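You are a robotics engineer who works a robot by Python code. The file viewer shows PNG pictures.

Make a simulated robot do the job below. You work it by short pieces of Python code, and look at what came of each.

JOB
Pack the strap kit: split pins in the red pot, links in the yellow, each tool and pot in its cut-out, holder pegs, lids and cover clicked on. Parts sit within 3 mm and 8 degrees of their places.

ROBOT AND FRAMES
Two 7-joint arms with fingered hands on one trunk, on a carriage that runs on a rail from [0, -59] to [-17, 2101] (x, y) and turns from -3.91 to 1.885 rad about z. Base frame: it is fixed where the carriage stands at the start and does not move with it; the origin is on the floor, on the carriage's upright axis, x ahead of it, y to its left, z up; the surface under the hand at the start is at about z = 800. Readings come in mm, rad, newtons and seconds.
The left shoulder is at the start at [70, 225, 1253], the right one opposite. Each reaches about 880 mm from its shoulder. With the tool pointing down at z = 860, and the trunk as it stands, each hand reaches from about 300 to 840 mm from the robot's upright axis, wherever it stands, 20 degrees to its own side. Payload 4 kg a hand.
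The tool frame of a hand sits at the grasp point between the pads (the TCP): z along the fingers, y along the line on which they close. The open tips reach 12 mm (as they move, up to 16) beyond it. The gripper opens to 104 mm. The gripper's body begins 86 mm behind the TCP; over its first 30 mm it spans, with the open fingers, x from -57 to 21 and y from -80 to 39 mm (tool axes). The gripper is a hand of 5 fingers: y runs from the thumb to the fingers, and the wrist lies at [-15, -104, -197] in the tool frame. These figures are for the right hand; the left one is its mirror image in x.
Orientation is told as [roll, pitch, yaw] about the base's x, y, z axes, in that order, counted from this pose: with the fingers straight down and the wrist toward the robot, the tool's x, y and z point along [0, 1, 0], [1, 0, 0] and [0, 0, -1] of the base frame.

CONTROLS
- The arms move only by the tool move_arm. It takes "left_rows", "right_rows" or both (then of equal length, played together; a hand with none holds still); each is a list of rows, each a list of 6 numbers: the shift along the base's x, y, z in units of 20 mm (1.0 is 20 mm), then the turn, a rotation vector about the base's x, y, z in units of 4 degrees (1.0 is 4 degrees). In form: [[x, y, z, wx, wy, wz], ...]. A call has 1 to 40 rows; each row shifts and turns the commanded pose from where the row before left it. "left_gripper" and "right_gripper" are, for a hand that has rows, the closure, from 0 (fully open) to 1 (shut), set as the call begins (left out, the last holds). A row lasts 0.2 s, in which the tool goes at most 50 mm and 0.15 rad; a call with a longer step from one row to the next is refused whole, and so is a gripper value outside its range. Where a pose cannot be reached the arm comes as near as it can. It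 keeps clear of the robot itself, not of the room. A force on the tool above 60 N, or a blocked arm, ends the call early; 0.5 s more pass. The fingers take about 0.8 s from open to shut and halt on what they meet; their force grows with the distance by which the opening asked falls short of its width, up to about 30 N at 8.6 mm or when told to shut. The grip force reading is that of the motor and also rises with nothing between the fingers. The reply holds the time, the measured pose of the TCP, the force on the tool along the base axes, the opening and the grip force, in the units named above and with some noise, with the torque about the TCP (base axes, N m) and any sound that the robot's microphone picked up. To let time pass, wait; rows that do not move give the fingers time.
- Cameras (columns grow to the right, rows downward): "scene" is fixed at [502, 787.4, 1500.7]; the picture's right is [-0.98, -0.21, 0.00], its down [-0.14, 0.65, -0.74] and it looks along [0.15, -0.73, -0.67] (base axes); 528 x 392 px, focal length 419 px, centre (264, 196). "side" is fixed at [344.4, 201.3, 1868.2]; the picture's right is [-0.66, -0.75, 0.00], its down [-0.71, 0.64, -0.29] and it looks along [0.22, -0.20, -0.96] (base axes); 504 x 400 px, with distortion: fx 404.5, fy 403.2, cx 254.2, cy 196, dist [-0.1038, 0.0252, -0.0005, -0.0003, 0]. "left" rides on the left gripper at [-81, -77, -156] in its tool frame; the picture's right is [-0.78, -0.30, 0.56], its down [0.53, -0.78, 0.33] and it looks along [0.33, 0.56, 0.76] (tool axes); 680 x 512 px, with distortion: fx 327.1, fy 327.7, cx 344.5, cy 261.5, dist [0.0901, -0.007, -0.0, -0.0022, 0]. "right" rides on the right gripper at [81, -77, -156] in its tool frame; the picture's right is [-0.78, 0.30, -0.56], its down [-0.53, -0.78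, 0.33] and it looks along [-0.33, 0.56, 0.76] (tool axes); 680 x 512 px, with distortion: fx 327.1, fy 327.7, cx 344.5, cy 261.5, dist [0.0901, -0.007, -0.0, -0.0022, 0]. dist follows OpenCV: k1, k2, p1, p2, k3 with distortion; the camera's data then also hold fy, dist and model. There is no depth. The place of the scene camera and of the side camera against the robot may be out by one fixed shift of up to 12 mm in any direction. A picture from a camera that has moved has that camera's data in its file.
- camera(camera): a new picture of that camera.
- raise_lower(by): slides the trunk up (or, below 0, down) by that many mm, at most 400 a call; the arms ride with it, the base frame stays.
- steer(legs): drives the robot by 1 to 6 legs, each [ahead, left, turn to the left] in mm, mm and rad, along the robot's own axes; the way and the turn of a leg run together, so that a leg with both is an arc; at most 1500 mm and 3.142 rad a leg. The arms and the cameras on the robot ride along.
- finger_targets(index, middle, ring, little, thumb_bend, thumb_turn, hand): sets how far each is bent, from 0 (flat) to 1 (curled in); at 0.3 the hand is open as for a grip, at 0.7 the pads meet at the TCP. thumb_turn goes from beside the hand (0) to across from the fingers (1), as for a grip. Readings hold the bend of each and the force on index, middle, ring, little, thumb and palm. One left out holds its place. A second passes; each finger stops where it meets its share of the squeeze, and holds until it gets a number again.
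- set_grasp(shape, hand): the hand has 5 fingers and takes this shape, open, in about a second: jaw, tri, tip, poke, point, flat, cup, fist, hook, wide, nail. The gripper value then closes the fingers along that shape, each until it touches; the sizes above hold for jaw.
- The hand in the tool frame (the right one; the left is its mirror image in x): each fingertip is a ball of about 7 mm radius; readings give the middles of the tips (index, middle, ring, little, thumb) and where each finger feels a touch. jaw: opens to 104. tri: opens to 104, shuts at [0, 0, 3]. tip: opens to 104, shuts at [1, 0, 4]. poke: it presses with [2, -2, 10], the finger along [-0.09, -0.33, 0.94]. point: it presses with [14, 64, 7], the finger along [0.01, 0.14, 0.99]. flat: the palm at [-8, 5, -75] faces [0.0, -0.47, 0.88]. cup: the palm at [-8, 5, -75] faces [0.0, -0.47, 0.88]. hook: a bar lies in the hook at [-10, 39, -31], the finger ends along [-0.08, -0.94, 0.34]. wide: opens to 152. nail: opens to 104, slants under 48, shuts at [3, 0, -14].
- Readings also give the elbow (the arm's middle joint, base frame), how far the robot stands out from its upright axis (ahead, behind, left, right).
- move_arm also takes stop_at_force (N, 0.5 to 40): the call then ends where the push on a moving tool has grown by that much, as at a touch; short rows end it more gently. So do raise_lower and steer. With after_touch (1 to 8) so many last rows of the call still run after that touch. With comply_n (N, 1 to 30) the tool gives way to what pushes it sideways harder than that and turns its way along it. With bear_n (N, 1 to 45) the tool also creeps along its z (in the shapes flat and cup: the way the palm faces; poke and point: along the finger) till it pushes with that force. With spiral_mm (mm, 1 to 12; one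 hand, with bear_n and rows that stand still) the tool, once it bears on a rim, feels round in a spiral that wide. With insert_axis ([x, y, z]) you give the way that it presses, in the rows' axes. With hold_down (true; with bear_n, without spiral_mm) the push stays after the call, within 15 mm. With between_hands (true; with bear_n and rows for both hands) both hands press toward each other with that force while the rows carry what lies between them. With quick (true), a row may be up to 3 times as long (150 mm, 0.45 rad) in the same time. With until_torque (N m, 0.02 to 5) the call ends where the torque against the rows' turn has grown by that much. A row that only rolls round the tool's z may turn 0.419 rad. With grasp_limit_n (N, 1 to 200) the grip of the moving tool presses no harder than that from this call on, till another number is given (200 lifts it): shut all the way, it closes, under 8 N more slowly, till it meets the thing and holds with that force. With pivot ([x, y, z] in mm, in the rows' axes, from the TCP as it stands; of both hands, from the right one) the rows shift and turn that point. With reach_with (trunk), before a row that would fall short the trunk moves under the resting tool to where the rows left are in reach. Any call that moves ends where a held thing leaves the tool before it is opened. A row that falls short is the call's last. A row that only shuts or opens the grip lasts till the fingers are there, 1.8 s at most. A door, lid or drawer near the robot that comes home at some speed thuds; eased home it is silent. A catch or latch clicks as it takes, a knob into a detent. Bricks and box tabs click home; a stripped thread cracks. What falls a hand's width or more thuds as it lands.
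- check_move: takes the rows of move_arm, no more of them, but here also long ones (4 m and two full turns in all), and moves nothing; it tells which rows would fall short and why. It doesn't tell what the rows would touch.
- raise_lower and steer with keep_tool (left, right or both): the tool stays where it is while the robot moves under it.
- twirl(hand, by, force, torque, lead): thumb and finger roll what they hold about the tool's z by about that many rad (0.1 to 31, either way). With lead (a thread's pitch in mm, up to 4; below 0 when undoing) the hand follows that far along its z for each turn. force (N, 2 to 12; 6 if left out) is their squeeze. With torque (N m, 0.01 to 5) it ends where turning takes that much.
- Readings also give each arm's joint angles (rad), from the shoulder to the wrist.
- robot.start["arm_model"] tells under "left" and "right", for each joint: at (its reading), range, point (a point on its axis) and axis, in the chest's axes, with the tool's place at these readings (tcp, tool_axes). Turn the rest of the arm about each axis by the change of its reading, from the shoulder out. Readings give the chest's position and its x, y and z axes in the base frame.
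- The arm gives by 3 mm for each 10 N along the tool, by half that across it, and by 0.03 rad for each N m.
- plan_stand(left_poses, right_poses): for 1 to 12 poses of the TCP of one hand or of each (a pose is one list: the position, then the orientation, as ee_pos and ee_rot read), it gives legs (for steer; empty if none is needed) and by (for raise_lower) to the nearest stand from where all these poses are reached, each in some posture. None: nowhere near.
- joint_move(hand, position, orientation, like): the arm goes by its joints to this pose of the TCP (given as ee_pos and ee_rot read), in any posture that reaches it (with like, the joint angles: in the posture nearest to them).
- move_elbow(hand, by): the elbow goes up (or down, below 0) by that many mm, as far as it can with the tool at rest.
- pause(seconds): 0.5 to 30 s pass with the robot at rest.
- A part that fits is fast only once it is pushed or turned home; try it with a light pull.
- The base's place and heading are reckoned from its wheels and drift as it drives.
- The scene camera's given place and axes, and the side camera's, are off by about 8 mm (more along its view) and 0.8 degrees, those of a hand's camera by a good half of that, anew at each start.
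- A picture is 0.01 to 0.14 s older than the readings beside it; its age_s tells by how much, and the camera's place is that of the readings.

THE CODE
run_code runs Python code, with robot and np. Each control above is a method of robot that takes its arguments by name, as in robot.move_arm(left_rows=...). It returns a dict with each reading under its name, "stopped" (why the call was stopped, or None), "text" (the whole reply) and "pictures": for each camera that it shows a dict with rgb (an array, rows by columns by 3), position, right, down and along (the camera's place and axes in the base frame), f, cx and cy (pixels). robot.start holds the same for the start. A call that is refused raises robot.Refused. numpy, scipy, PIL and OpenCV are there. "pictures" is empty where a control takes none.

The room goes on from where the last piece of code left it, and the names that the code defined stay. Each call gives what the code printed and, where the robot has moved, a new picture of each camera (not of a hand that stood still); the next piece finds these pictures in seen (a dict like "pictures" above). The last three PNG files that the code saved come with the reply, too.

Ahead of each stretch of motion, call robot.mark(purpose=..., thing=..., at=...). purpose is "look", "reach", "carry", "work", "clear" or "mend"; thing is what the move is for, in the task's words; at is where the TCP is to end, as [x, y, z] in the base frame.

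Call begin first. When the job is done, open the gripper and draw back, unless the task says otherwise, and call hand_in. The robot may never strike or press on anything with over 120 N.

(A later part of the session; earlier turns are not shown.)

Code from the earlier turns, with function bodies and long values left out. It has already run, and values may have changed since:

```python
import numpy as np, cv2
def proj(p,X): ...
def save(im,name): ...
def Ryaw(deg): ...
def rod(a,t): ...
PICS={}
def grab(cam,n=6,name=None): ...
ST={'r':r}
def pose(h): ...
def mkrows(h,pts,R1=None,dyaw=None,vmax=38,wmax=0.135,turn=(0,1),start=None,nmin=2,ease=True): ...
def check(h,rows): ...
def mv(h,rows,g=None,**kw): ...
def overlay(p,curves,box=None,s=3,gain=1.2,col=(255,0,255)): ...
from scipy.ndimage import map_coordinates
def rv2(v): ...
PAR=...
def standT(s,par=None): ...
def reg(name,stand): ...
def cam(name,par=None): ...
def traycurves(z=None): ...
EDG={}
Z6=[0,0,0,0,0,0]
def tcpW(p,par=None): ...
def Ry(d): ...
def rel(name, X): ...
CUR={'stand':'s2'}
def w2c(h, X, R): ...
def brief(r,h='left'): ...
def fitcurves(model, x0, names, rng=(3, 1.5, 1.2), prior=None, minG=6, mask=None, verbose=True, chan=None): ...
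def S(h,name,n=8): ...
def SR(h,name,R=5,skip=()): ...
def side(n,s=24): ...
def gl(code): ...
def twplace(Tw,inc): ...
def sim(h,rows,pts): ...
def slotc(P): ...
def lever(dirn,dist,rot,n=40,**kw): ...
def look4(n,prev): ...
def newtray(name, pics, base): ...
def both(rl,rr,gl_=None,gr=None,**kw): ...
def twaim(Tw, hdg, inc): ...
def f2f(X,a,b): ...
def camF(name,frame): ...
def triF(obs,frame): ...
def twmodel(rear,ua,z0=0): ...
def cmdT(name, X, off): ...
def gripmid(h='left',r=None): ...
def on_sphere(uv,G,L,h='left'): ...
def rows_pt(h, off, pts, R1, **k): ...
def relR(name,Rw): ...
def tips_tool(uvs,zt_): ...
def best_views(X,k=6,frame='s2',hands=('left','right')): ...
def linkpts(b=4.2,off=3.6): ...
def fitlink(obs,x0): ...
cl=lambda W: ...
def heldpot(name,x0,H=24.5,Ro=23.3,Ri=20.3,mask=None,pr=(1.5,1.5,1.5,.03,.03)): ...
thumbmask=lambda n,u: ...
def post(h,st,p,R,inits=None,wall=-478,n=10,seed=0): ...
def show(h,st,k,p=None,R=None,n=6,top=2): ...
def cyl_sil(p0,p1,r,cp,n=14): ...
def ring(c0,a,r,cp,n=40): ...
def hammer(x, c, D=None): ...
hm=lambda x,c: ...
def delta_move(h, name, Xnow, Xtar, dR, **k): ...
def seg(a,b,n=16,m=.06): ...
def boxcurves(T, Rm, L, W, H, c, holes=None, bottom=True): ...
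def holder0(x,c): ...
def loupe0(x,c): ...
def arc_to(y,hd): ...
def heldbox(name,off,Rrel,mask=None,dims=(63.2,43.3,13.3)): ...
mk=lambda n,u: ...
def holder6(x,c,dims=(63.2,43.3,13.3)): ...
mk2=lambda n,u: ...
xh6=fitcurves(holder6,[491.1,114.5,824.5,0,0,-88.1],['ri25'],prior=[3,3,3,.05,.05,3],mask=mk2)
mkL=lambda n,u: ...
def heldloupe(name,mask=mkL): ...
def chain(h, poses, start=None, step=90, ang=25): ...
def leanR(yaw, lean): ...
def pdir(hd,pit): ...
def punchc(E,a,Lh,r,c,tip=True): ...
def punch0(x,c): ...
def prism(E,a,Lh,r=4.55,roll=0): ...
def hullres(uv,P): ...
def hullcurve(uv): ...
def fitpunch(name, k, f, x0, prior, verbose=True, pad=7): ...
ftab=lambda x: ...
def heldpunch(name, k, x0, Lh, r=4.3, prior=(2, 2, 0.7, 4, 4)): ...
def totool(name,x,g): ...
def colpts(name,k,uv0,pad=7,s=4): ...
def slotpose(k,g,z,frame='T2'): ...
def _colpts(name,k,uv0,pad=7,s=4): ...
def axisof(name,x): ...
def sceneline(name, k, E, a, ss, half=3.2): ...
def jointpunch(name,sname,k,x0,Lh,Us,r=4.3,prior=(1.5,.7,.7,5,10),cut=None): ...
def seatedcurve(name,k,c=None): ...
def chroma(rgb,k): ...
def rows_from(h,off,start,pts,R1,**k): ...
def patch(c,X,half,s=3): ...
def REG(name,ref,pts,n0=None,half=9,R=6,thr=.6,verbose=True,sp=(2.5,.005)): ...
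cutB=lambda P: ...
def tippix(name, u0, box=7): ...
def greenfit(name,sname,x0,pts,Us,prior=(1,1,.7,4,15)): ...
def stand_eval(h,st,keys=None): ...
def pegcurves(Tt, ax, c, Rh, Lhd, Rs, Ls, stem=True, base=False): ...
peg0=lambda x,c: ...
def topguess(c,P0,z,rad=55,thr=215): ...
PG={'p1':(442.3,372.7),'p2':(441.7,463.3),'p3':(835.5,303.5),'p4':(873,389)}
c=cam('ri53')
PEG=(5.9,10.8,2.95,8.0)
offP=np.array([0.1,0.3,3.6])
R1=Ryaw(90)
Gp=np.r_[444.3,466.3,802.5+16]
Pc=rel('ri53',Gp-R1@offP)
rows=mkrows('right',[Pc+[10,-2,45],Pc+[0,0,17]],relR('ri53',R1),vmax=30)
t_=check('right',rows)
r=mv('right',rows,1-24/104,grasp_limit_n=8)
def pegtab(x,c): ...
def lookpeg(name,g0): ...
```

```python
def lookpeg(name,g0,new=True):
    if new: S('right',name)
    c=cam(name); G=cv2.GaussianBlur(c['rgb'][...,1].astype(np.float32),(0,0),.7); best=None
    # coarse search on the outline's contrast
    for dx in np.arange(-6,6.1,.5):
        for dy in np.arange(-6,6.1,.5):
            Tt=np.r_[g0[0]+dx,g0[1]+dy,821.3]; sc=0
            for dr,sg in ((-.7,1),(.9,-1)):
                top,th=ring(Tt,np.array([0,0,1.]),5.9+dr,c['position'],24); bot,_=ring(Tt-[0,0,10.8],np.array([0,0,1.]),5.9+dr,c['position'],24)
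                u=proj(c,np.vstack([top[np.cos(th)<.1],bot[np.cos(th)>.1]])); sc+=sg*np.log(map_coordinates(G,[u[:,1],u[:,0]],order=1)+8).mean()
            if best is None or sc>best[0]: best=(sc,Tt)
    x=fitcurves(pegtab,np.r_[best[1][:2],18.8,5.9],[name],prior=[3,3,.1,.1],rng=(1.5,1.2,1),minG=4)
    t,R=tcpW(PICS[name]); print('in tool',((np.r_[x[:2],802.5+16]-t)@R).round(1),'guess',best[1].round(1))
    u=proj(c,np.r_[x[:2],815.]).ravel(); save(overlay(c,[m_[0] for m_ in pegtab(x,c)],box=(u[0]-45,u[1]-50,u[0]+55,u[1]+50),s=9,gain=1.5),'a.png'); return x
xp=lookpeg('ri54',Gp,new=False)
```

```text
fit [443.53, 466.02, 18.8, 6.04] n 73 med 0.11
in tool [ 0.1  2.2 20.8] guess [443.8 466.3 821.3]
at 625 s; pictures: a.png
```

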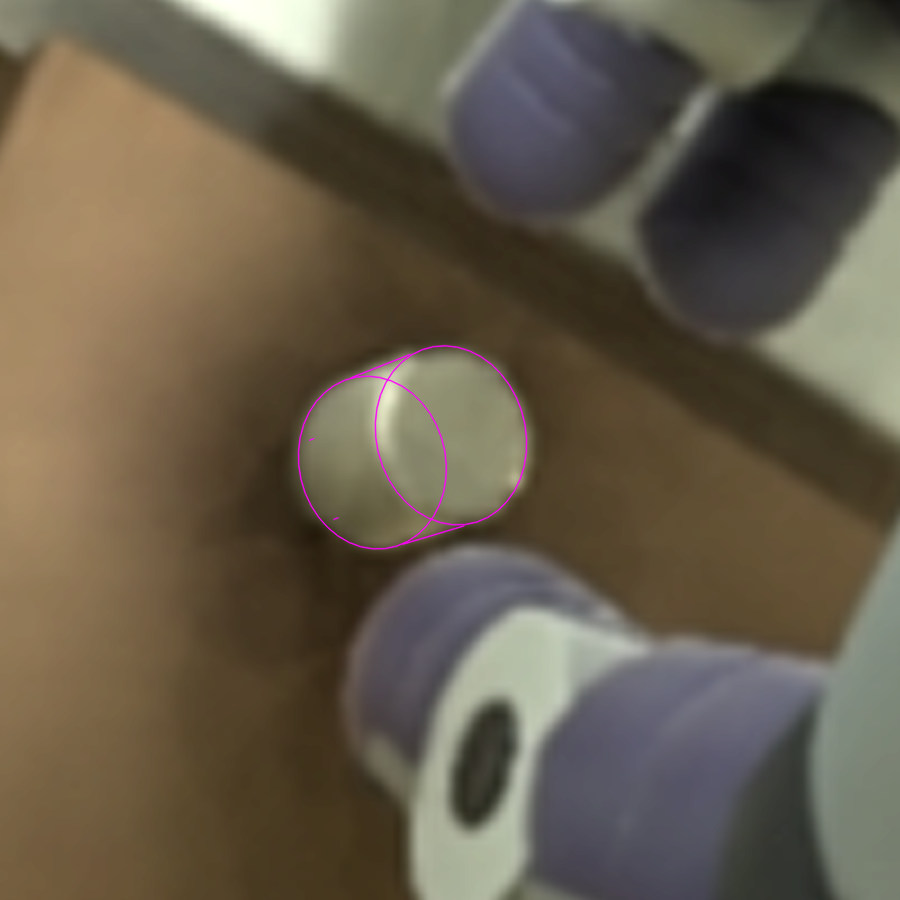

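```python
P=cmdT('ri54',np.r_[xp[:2],802.5+15.8],offP); p0=pose('right')[0]; print(P,p0)
rows=mkrows('right',[np.r_[P[:2],p0[2]-5],P],vmax=7)
r=mv('right',rows); brief(r,'right')
xp=lookpeg('ri55',xp)
```

```text
[444.30504821 463.24901439 819.56685275] [444.4 461.4 837. ]
625.9 stop None | pos [445.6, 464.1, 818.6] w 23.7 g 0.2 ff [0.0, 0.1, 0.0] dist 40.1 tips [8.9, 19.6, 4.0] [-0.3, -19.4, 2.9] F [0.4, 0.1, 0.1] touch None {}
fit [444.35, 466.33, 18.81, 6.01] n 74 med 0.2
in tool [ 0.3 -0.1  2.8] guess [444.5 466.5 821.3]
at 626 s; pictures: scene, right, side, a.png
```

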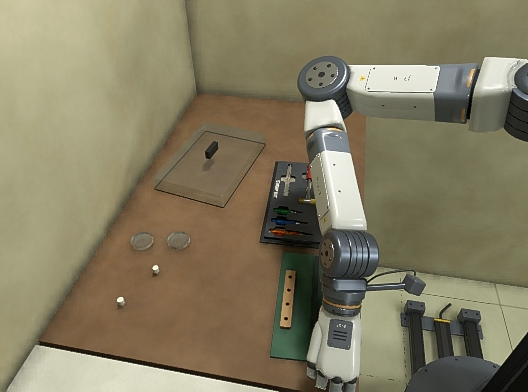

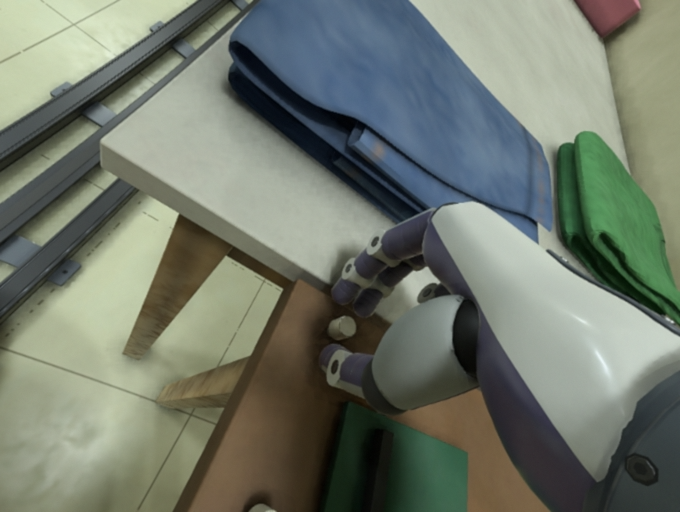

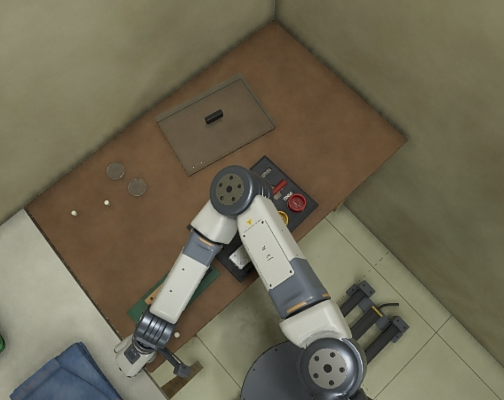

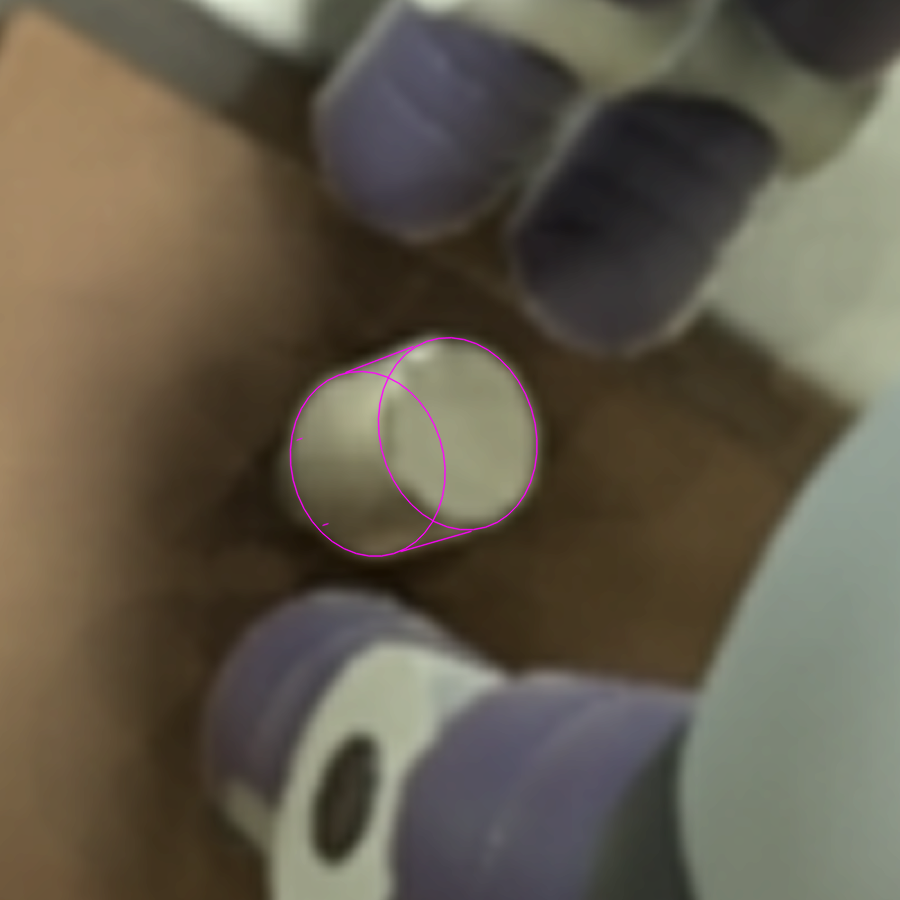

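```python
r=mv('right',[Z6]*4,1.0,grasp_limit_n=7); brief(r,'right'); print(r['right_fingertips'])
S('right','ri56')
save(overlay(cam('ri56'),[],box=(300,280,390,370),s=10,gain=1.7),'a.png')
```

```text
627.9 stop None | pos [445.4, 464.0, 818.9] w 1.7 g 5.8 ff [3.4, 1.6, 5.3] dist 20.4 tips [9.0, 8.0, 4.8] [0.4, -10.4, 2.5] F [-0.11, 0.01, 0.43] touch [[6.5, 3.9, 3.9], [-3.6, 3.7, 3.0], None, None, [0.8, -5.6, 3.9]] {}
[[9.0, 8.0, 4.8], [-9.2, 6.9, 3.2], [-25.8, -7.0, -62.1], [-35.7, -7.6, -67.0], [0.4, -10.4, 2.5]]
at 628 s; pictures: scene, right, side, a.png
```

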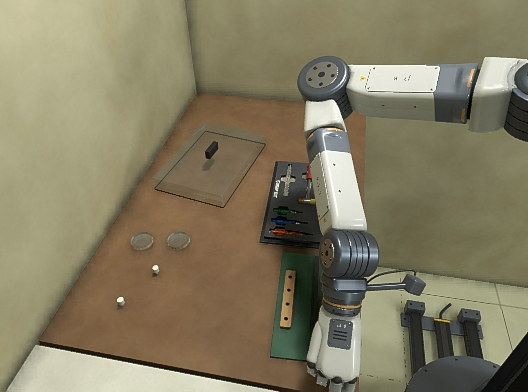

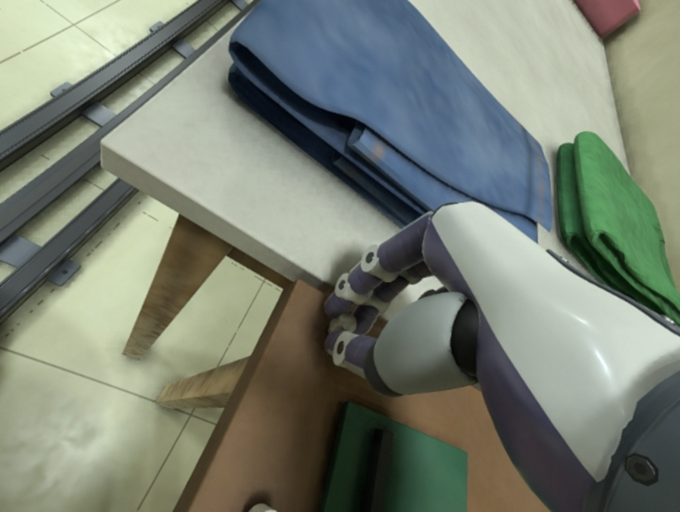

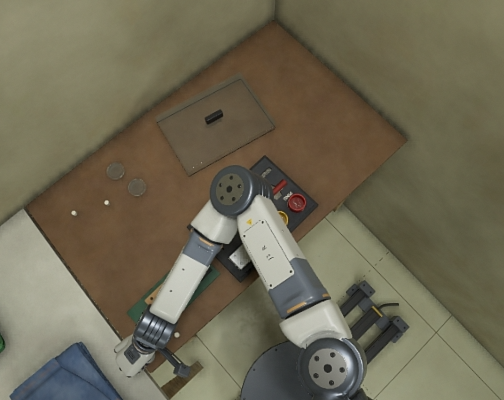

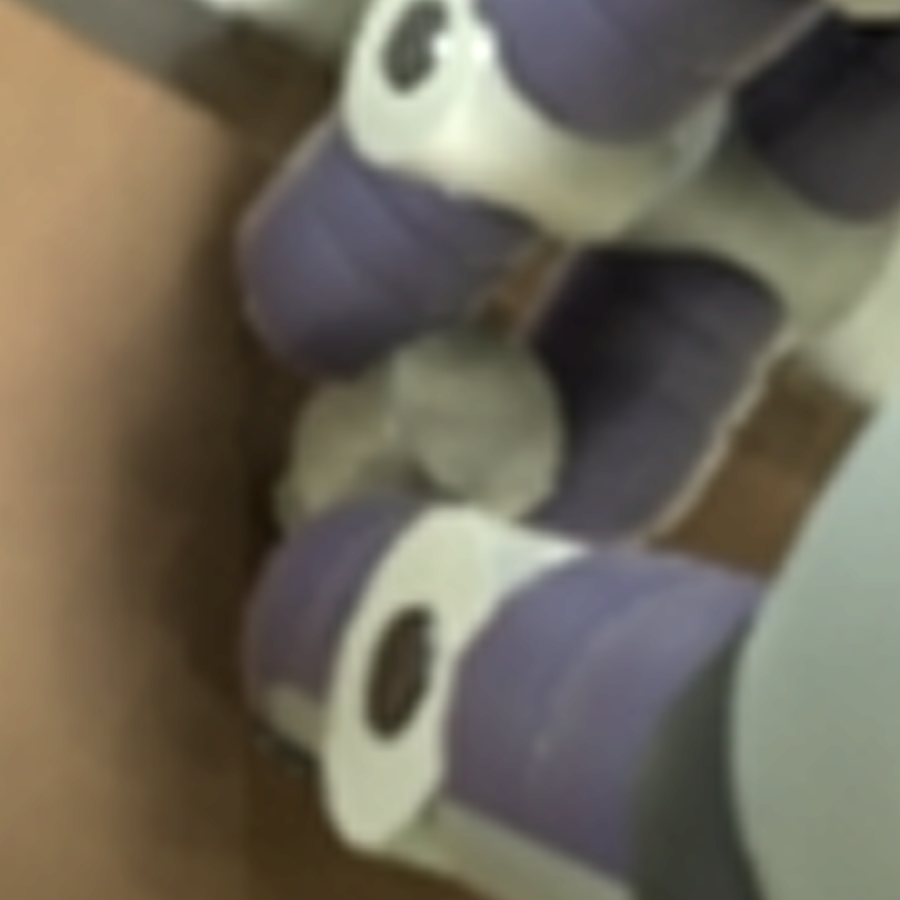

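```python
mkP=lambda n,u: u[1]<329.5-0.0*(u[0]-340) or (u[0]>352 and u[1]<331) or (u[0]<329.5 and u[1]<333)
def heldpeg(name,x0,prior=(1.5,1.5,.4,.08,.08),show_=True,rng=(2,1.2,1),fn='a.png',extra=[]):
    t,R=tcpW(PICS[name])
    def geo(x): return t+R@x[:3],R@rv2([x[3],x[4],0])@np.array([0,0,-1.])
    def model(x,c): Tt,ax=geo(x); return pegcurves(Tt,ax,c,6.0,PEG[1],PEG[2],PEG[3],stem=False)
    x=fitcurves(model,x0,[name],prior=list(prior),mask=mkP,rng=rng,minG=4); Tt,ax=geo(x); tip=Tt-ax*18.8
    print('tilt deg',np.degrees(x[3:]).round(1),'tip in tool',((tip-t)@R).round(1),'tip',tip.round(1),'ax',ax.round(3))
    c=cam(name)
    if show_: save(overlay(c,[m_[0] for m_ in model(x,c)]+[ring(tip,ax,2.95,c['position'],24)[0]]+extra,box=(300,280,390,370),s=10,gain=1.7),fn)
    return x,tip,ax
xq,tip,ax=heldpeg('ri56',np.array([0.3,-.1,0,0,0.]))
def holes(x=None):
    x=xh6 if x is None else x; Rm=rod(np.array([0,0,1.]),np.radians(x[5]))
    return {k:np.array(x[:3])+Rm@[sx*19.81,sy*11.86,0] for k,(sx,sy) in {'nl':(-1,-1),'nr':(1,-1),'fl':(-1,1),'fr':(1,1)}.items()}
print({k:v.round(1).tolist() for k,v in holes().items()})
```

```text
fit [0.46, 1.43, 0.03, 0.04, -0.06] n 44 med 0.31
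tilt deg [ 2.4 -3.3] tip in tool [-0.6  0.6 18.8] tip [444.9 466.9 802.8] ax [-0.05   0.044  0.998]
{'nl': [477.6, 133.6, 825.9], 'nr': [478.9, 94.0, 825.9], 'fl': [501.3, 134.4, 825.9], 'fr': [502.6, 94.9, 825.9]}
at 628 s; pictures: a.png
```

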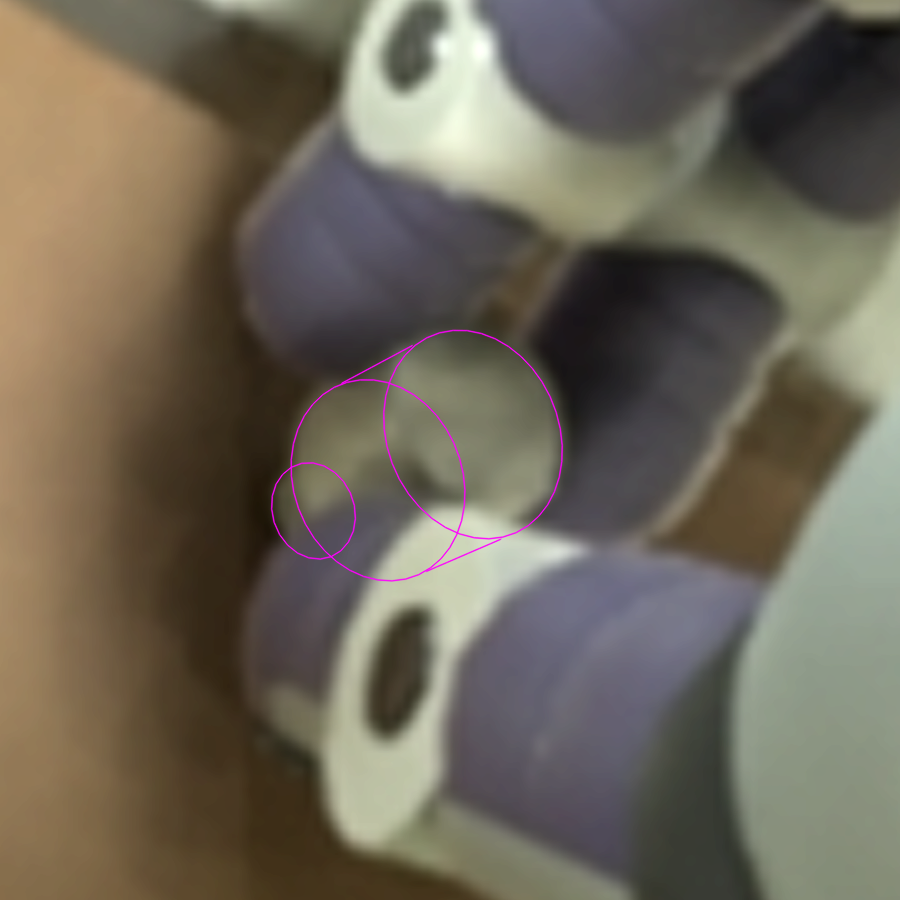

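```python
def uprightR(R,axt,yaw):
    # orientation of the tool at `yaw` such that tool-frame axis axt points straight up
    R0_=Ryaw(yaw); v=R0_@axt; w=np.cross(v,[0,0,1.]); s_=np.linalg.norm(w)
    return (rod(w/s_,np.arcsin(s_)) if s_>1e-9 else np.eye(3))@R0_
t,R=tcpW(PICS['ri56']); tipt=np.array([-.1,.2,18.8]); axt=np.array([0.46,1.43,0])-tipt; axt/=np.linalg.norm(axt)
Ht=f2f(holes()['nl']+[0,0,5.5],'T2','s2'); R1=uprightR(R,axt,70); print(Ht,axt)
Pc,Rcmd=w2c('right',Ht-R1@tipt,R1); T1=Pc+Rcmd@tipt
pp,Rs=pose('right'); p0=pp+Rs@tipt
rows=[[0,0,.3,0,0,0]]+rows_from('right',tipt,(pp+[0,0,6],Rs),[p0+[0,0,48],np.r_[T1[0],T1[1]+10,850],T1],Rcmd,turn=(.1,.9),vmax=34)
t_=check('right',rows); print(len(rows),t_[:30])
robot.mark(purpose='carry',thing='holder peg',at=[float(Pc[0]),float(Pc[1]),float(Pc[2]-13)])
if t_.startswith('every'):
    r=mv('right',rows,1.0,grasp_limit_n=14); brief(r,'right'); print(r['right_elbow'],r['right_joint angles'],r['right_fingertips'])
    CUR['stand']='T2'; SR('right','ri57',R=7,skip=('ye','re','tw','ha','lo'))
    c=cam('ri57'); save(overlay(c,[m[0] for m in holder6(xh6,c)]+traycurves(),box=(220,200,460,440),s=4,gain=1.5),'b.png')
    xq,tip,ax=heldpeg('ri57',xq)
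```

```text
[470.04119429 135.82396863 831.42101736] [ 0.02971056  0.06525713 -0.99742608]
14 every row is in reach
right fi
631.2 stop None | pos [469.9, 132.0, 849.1] w 1.3 g 14.4 ff [14.8, 7.9, 13.0] dist 18.9 tips [7.8, 9.1, 4.1] [-0.2, -8.0, 3.4] F [1.2, -0.3, -0.6] touch [[5.8, 6.2, 2.9], [-4.1, 2.9, 4.8], None, None, [0.5, -3.8, 3.0]] {}
[276.6, -168.4, 1241.0] [1.253, 2.201, -2.005, 2.267, 1.957, -0.326, -0.915] [[7.8, 9.1, 4.1], [-9.3, 4.8, 2.7], [-25.5, -4.8, -65.0], [-37.7, -5.7, -70.3], [-0.2, -8.0, 3.4]]
ri57 coarse [ 6.5  2.5 -1. ] 39
ri57 coarse [7.7 0.  0. ] 38
ri57 [-8.5290e-01  9.8400e-01 -2.4447e+00 -2.0000e-03  3.1000e-03  4.9000e-03]
fit [1.34, 1.24, 0.03, 0.04, -0.14] n 40 med 0.29
tilt deg [ 2.3 -8.3] tip in tool [-1.4  0.5 18.6] tip [478.4 136.1 829. ] ax [-0.121  0.021  0.992]
at 631 s; pictures: scene, right, side, b.png, a.png
```

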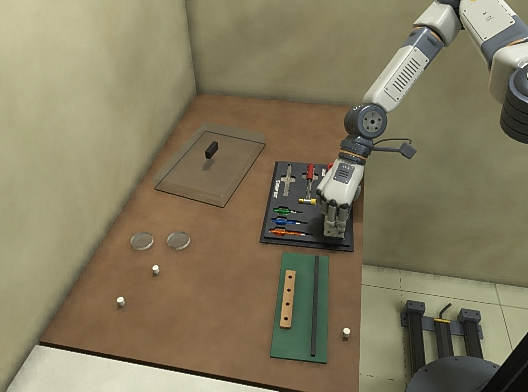

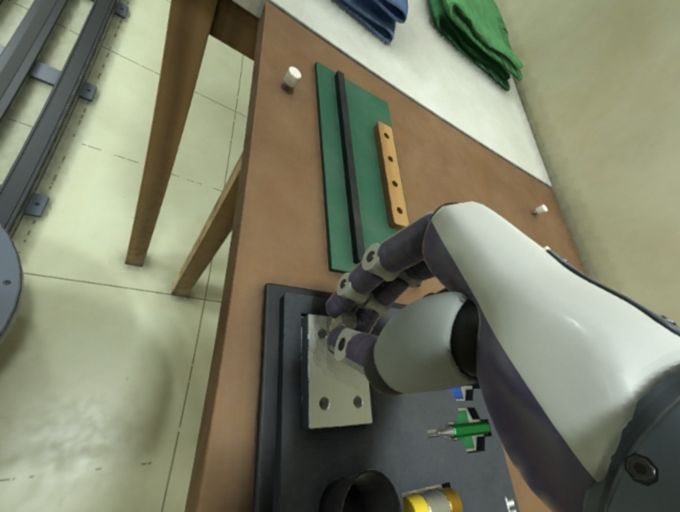

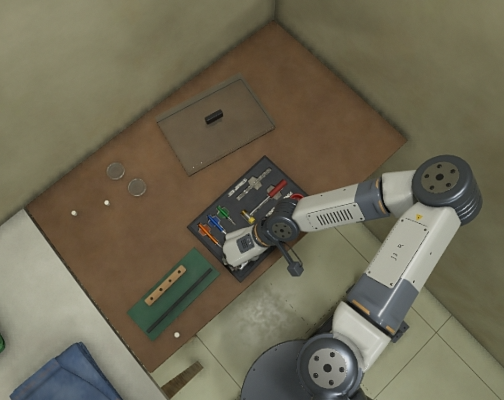

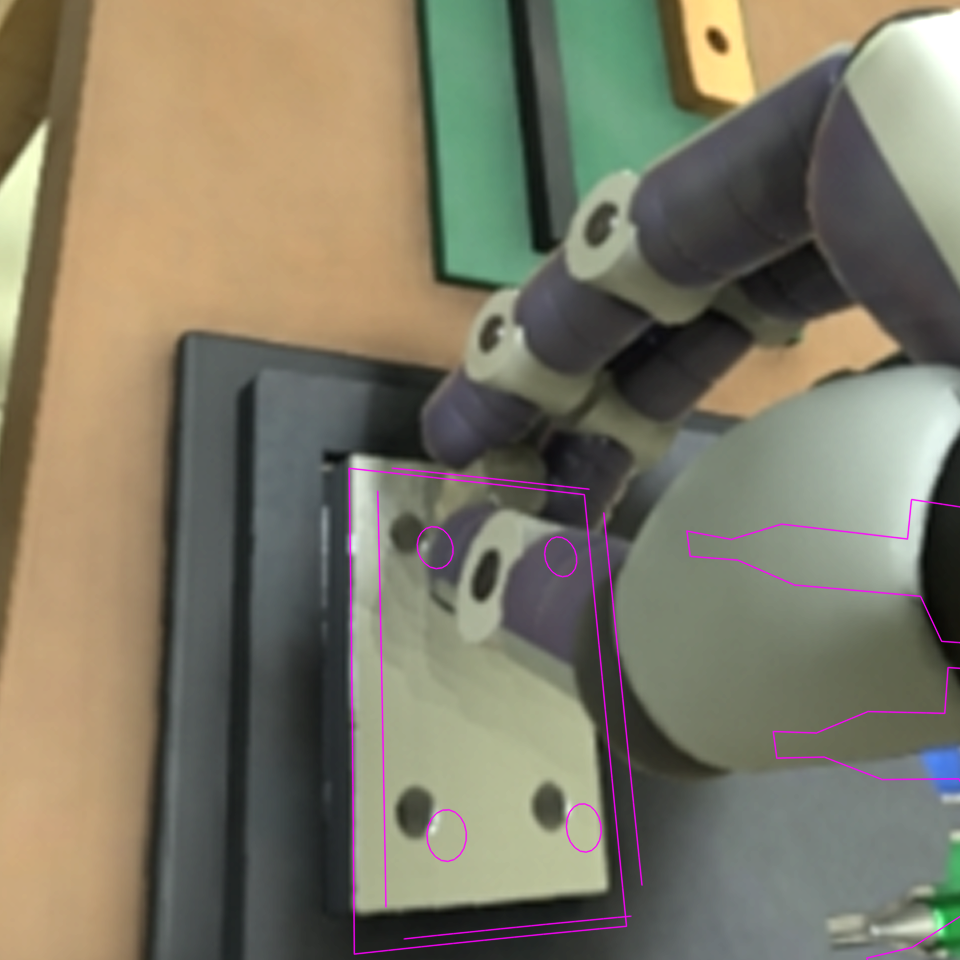

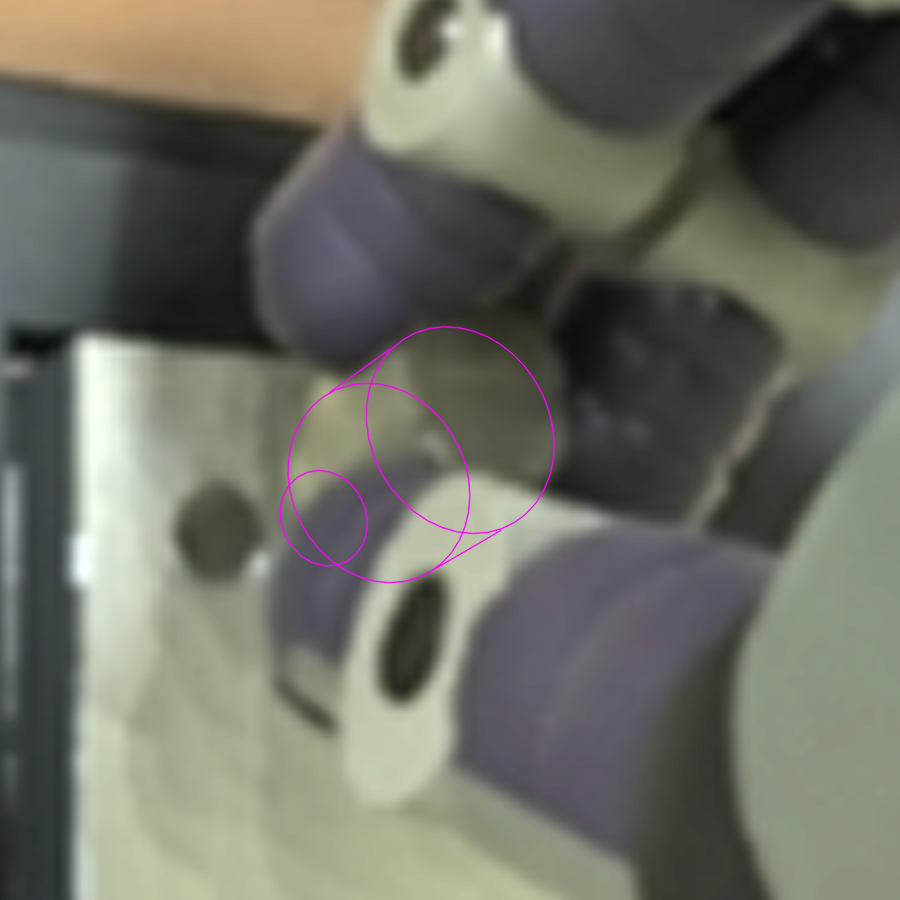

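```python
XH=np.array([490.3,114.25,825.7,0,0,-88.05])
handmask=lambda n,u: not((u[0]>324 and u[1]<368 and u[1]<345+(u[0]-324)*.45) or (u[0]>362 and u[1]<398))
def HREG(name,n0=None,sp=(3,.004),pegs=(),verbose=True):
    EDG.pop(name,None); n0=np.zeros(6) if n0 is None else np.array(n0,float); PAR['n_'+name]=n0.copy()
    c0=cam(name); t,R=tcpW(PICS[name]); Rm0=rod(np.array([0,0,1.]),np.radians(XH[5]))
    def model(x,c):
        Rr=rv2(x[3:]); T=t+Rr@(XH[:3]-t)+x[:3]; cv=boxcurves(T,Rr@Rm0,63.2,43.3,15.5,c,(19.81,11.86,3.2),bottom=False)
        return cv[:4]+[q for q,k in zip(cv[4:],('fr','fl','nl','nr')) if k not in pegs]
    # coarse: darkness of the open holes + edge contrast
    G=np.log(cv2.GaussianBlur(c0['rgb'].astype(np.float32).mean(2),(0,0),.8)+8); best=None
    a_=np.linspace(0,2*np.pi,12,endpoint=False); cc_=np.c_[np.cos(a_),np.sin(a_),0*a_]; Hs=[v for k,v in holes(XH).items() if k not in pegs]
    inn=np.vstack([h_+cc_*2.2 for h_ in Hs]); out=np.vstack([h_+cc_*4.4 for h_ in Hs])
    cs=[XH[:3]+Rm0@[sx*31.6,sy*21.65,0] for sx,sy in ((1,1),(-1,1),(-1,-1),(1,-1))]
    for i in range(4):
        s_=seg(cs[i],cs[(i+1)%4],10); nn=(cs[i]+cs[(i+1)%4])/2-XH[:3]; nn/=np.linalg.norm(nn); inn=np.vstack([inn,s_+nn*1.]); out=np.vstack([out,s_-nn*1.])
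    for dx in np.arange(-8,8.1,.5):
        for dy in np.arange(-8,8.1,.5):
            ui=proj(c0,inn+[dx,dy,0]); uo=proj(c0,out+[dx,dy,0]); ok=np.array([handmask(0,u) for u in ui])
            sc=np.clip(map_coordinates(G,[uo[:,1],uo[:,0]],order=1)-map_coordinates(G,[ui[:,1],ui[:,0]],order=1),-.5,.5)[ok].sum()
            if best is None or sc>best[0]: best=(sc,dx,dy)
    x0=np.r_[best[1],best[2],0,0,0,0.]
    x=fitcurves(model,x0,[name],prior=[sp[0]]*3+[sp[1]]*3,mask=handmask,rng=(2,1.2,1),verbose=verbose)
    Rz,_=standT(PICS[name]['stand']); PAR['n_'+name]=n0-np.r_[Rz.T@x[:3],Rz.T@x[3:]]
    if verbose: print(name,'n',PAR['n_'+name].round(4).tolist())
HREG('ri57')
c=cam('ri57'); save(overlay(c,[m[0] for m in holder6(XH,c)]+traycurves(),box=(260,260,520,500),s=3.8,gain=1.5),'b.png')
mkP=lambda n,u: (u[1]<325 and u[0]<345) or (u[0]>=345 and u[1]<327) or (u[0]<330.5 and u[1]<330)
xq,tip,ax=heldpeg('ri57',np.array([0.3,3.1,0,.1,-.03]),rng=(1.2,1,1)); print(holes(XH)['nl'])
```

```text
fit [-1.41, 2.22, -2.59, 0.0, -0.0, -0.01] n 93 med 0.13
ri57 n [1.4692, -2.1853, 2.5937, -0.0011, 0.001, 0.0075]
fit [-0.03, 3.88, -0.02, 0.21, -0.02] n 41 med 0.47
tilt deg [11.8 -1.1] tip in tool [-0.4  0.  18.4] tip [479.5 132.8 834.3] ax [0.053 0.129 0.99 ]
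[477.77278629 133.64496369 825.7       ]
at 631 s; pictures: b.png, a.png
```

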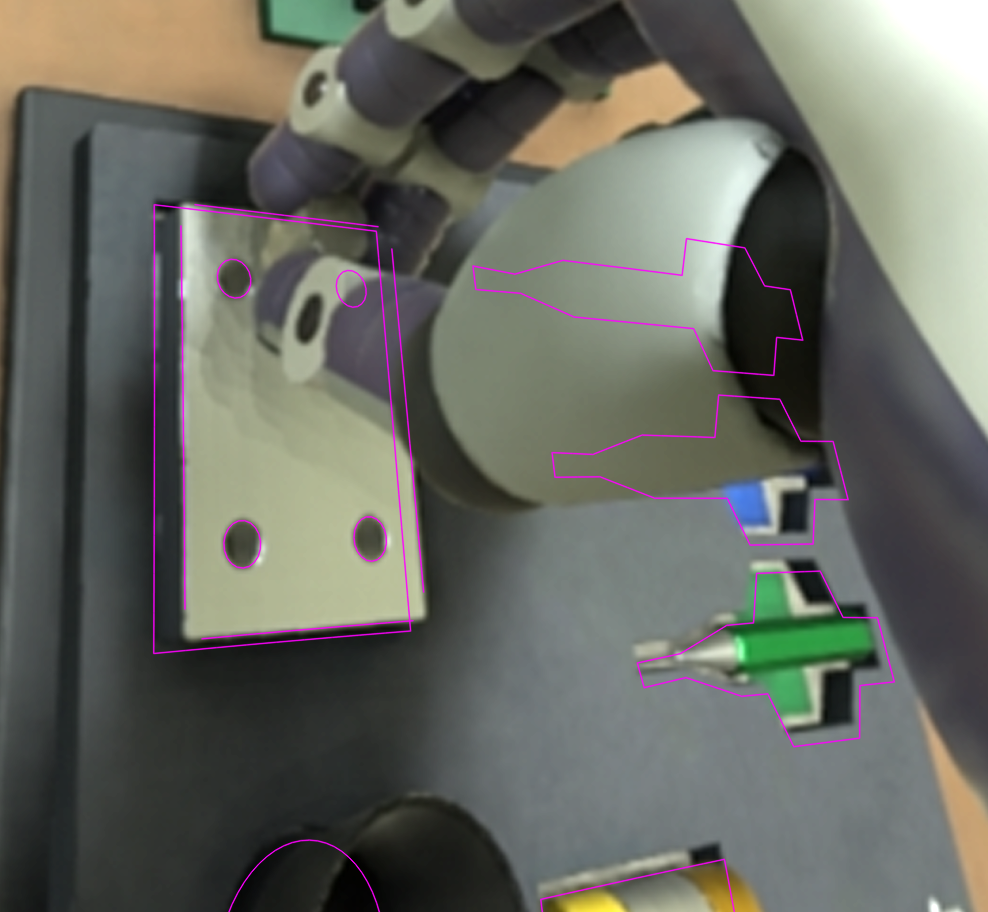

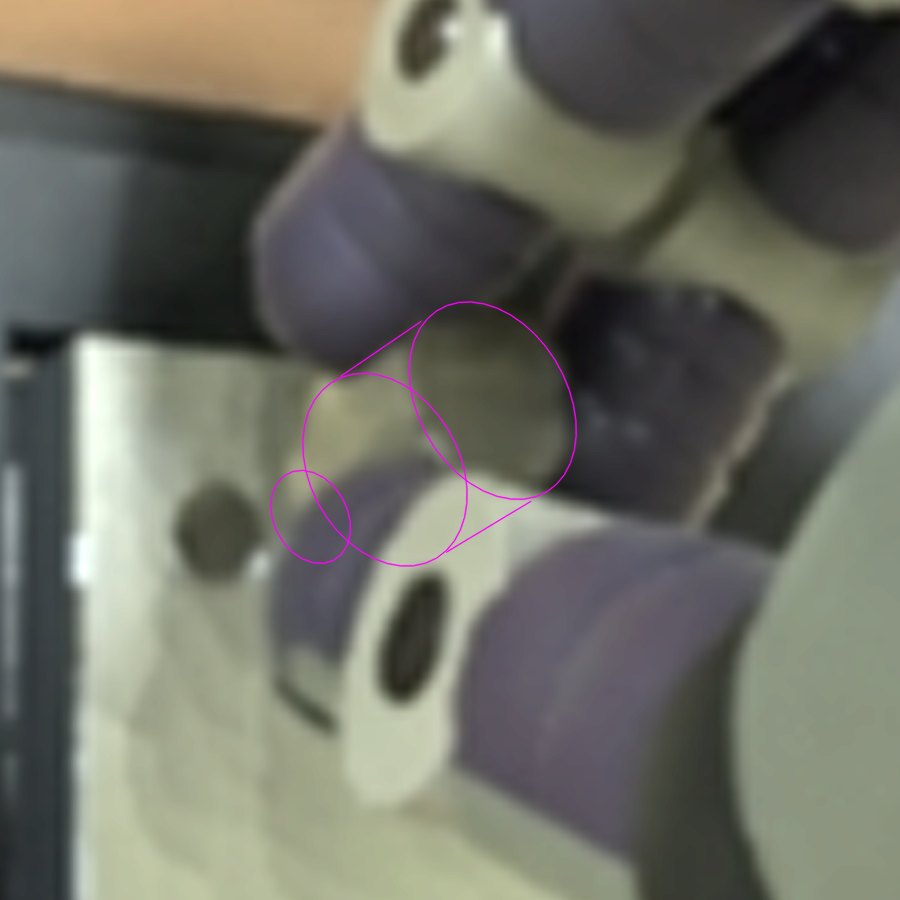

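```python
S('right','ri58',n=24); HREG('ri58',n0=PAR['n_ri57'])
def enh(c,box,s,lo=25,hi=120):
    im=overlay(c,[],box=box,s=s,gain=1.0).astype(np.float32); return (np.clip((im-lo)/(hi-lo),0,1)**.9*255).astype(np.uint8)
bx=(315,300,365,345)
ims=[enh(cam(n),bx,10,lo=20,hi=125) for n in ('ri55','ri56','ri58')]
c=cam('ri58'); g=c['rgb'].astype(np.float32); ch=(g[...,1]-g[...,2]); cc=dict(c); cc['rgb']=np.repeat(np.clip(ch*5+100,0,255).astype(np.uint8)[...,None],3,2)
ims.append(overlay(cc,[],box=bx,s=10,gain=1.0))
save(np.vstack([np.hstack(ims[:2]),np.hstack(ims[2:])]),'a.png')
```

```text
fit [0.02, -0.02, -0.07, 0.0, -0.0, -0.0] n 93 med 0.12
ri58 n [1.4481, -2.1694, 2.6629, -0.0017, 0.0021, 0.0082]
at 631 s; pictures: a.png
```

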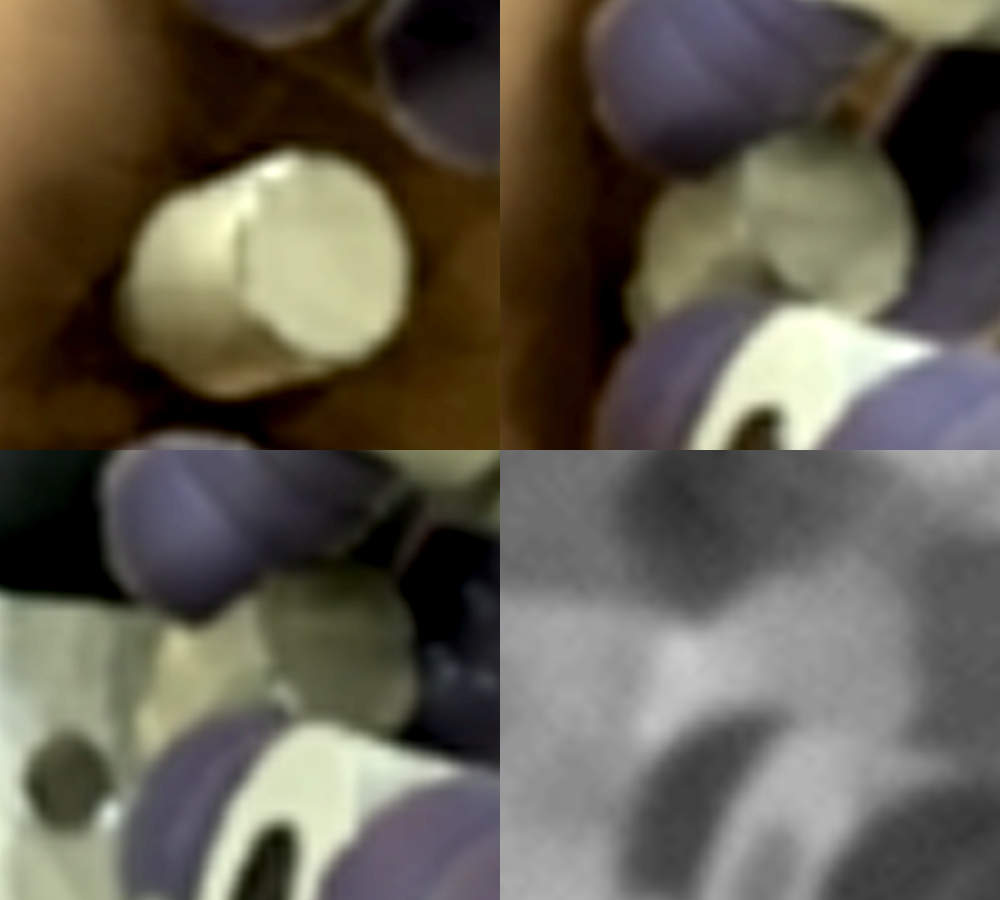

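```python
tipt=np.array([-.1,1.9,18.8]); t,R=tcpW(PICS['ri58']); tip=t+R@tipt; Hh=holes(XH)['nl']; print(tip.round(1),Hh.round(1),(R@axt).round(3))
off,T1,R1=delta_move('right','ri58',tip,Hh+[0,0,-4],np.eye(3)); p0=pose('right')[0]+pose('right')[1]@off
rows=rows_pt('right',off,[np.r_[T1[:2],p0[2]-4],T1],R1,vmax=3.5)
r=mv('right',rows,stop_at_force=2); brief(r,'right'); print(r['text'][:300])
S('right','ri59'); HREG('ri59',n0=PAR['n_ri58'],pegs=('nl','fl')); t,R=tcpW(PICS['ri59']); tip=t+R@tipt; print('tip',tip.round(1),'hole',Hh.round(1))
save(enh(cam('ri59'),(300,285,380,365),11,20,170),'a.png')
```

```text
[479.9 134.6 834. ] [477.8 133.6 825.7] [-0.006  0.003  1.   ]
633.0 stop stopped in row 6 (right hand): the force on the tool changed by as much as was asked; the commanded pose now lies on the row's line, as far along as the tool got | pos [466.7, 132.0, 838.0] w 3.3 g 13.9 ff [11.7, 13.0, 9.0] dist 11.8 tips [8.5, 6.7, 4.0] [1.6, -1.9, -0.1] F [-0.3, 0.4, -0.3] touch [[7.1, 9.6, 4.3], [-4.4, 5.6, 2.6], None, None, [-1.2, 2.0, 1.1]] {}
t: 633.0
left_ee_pos: [52.6, 766.4, 961.4]
left_ee_rot: [0.001, 0.002, -0.463]
left_ft_force: [-0.1, 0.5, 0.6]
left_moment: [0.0, -0.02, 0.03]
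left_gripper_width: 62.7
left_grasp_force: 0.1
left_shape: tri
left_bend: [0.46, 0.46, 0.95, 0.96, 0.46, 1.0]
left_finger forces: [0.1, 0.0, 0.0, 0.0, 0.0, 0
fit [-0.55, 0.58, 0.54, 0.0, -0.0, -0.0] n 67 med 0.15
ri59 n [2.0173, -2.7382, 2.118, -0.0021, 0.0023, 0.0094]
tip [478.6 133.7 823.3] hole [477.8 133.6 825.7]
at 633 s; pictures: scene, right, side, a.png
```

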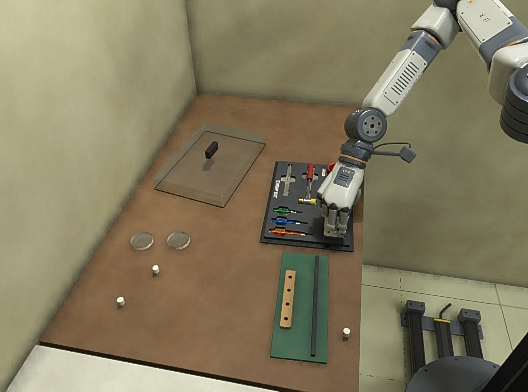

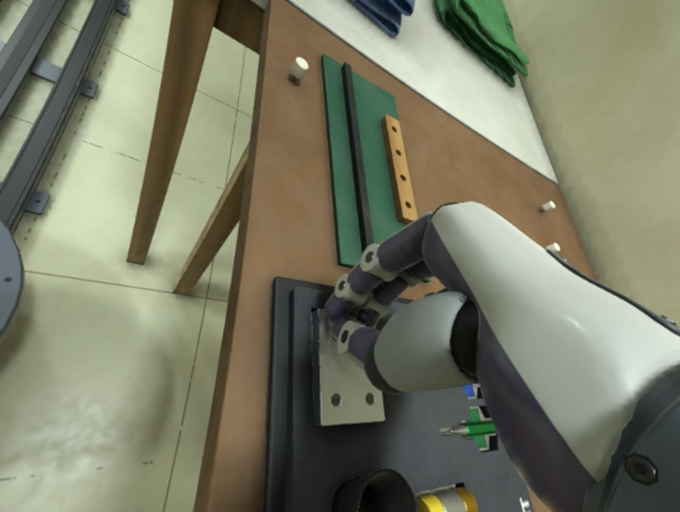

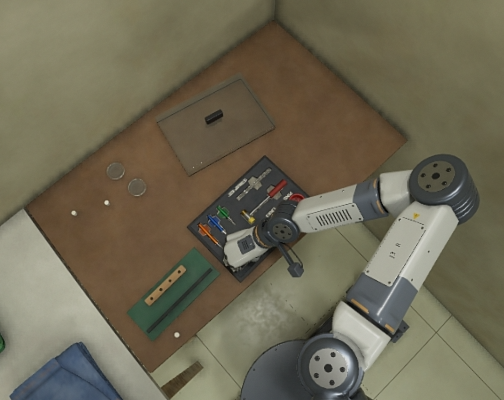

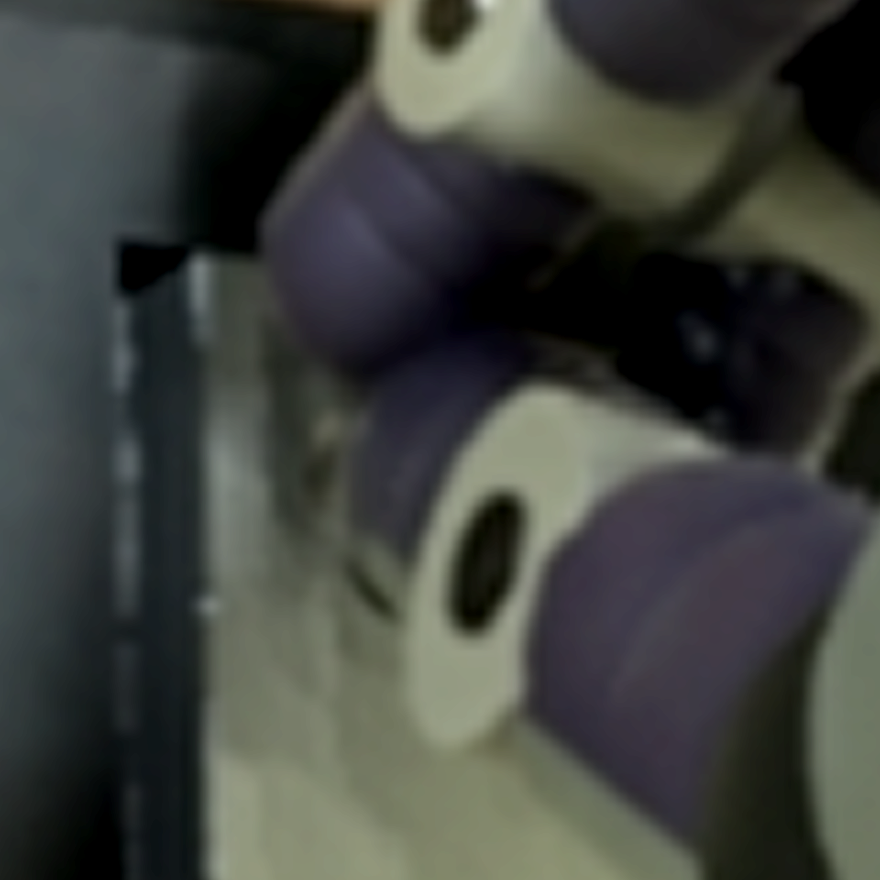

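```python
r=ST['r']; print(r['right_fingertips'],r['right_touch'],r['right_finger forces'],r['right_bend']); print([k for k in r if not k.startswith(('left','right'))])
grab('scene',24,'sc28'); reg('sc28','s2'); grab('side',24,'si20'); reg('si20','s2')
t,R=tcpW(PICS['ri59']); f=np.array(r['right_fingertips'])
ims=[]
for n in ('sc28','si20'):
    c=camF(n,'T2'); u=proj(c,t+R@[0,4,8]).ravel(); bx=(u[0]-20,u[1]-20,u[0]+20,u[1]+20)
    ims.append(np.vstack([overlay(c,[],box=bx,s=12,gain=1.4),overlay(c,[(t+R@q)[None] for q in f[[0,1,4]]]+[m[0] for m in holder6(XH,c)],box=bx,s=12,gain=1.4)]))
save(np.hstack([i[:958,:479] for i in ims]),'a.png')
S('right','ri60',n=24); save(enh(cam('ri60'),(315,290,385,350),13,5,95),'b.png')
```

```text
[[8.5, 6.7, 4.0], [-9.4, 2.3, 0.8], [-25.5, -4.8, -65.0], [-37.7, -5.7, -70.3], [1.6, -1.9, -0.1]] [[7.1, 9.6, 4.3], [-4.4, 5.6, 2.6], None, None, [-1.2, 2.0, 1.1]] [11.7, 13.0, 0.0, 0.1, 9.0, 0.1] [0.7, 0.72, 1.0, 1.0, 0.69, 1.0]
['stopped', 'text', 't', 'trunk travel left (down, up)', 'robot x, y, heading', 'stands out', 'chest position', 'chest axes', 'stopped in row 6 (right hand)', 'pictures']
at 633 s; pictures: a.png, b.png
```

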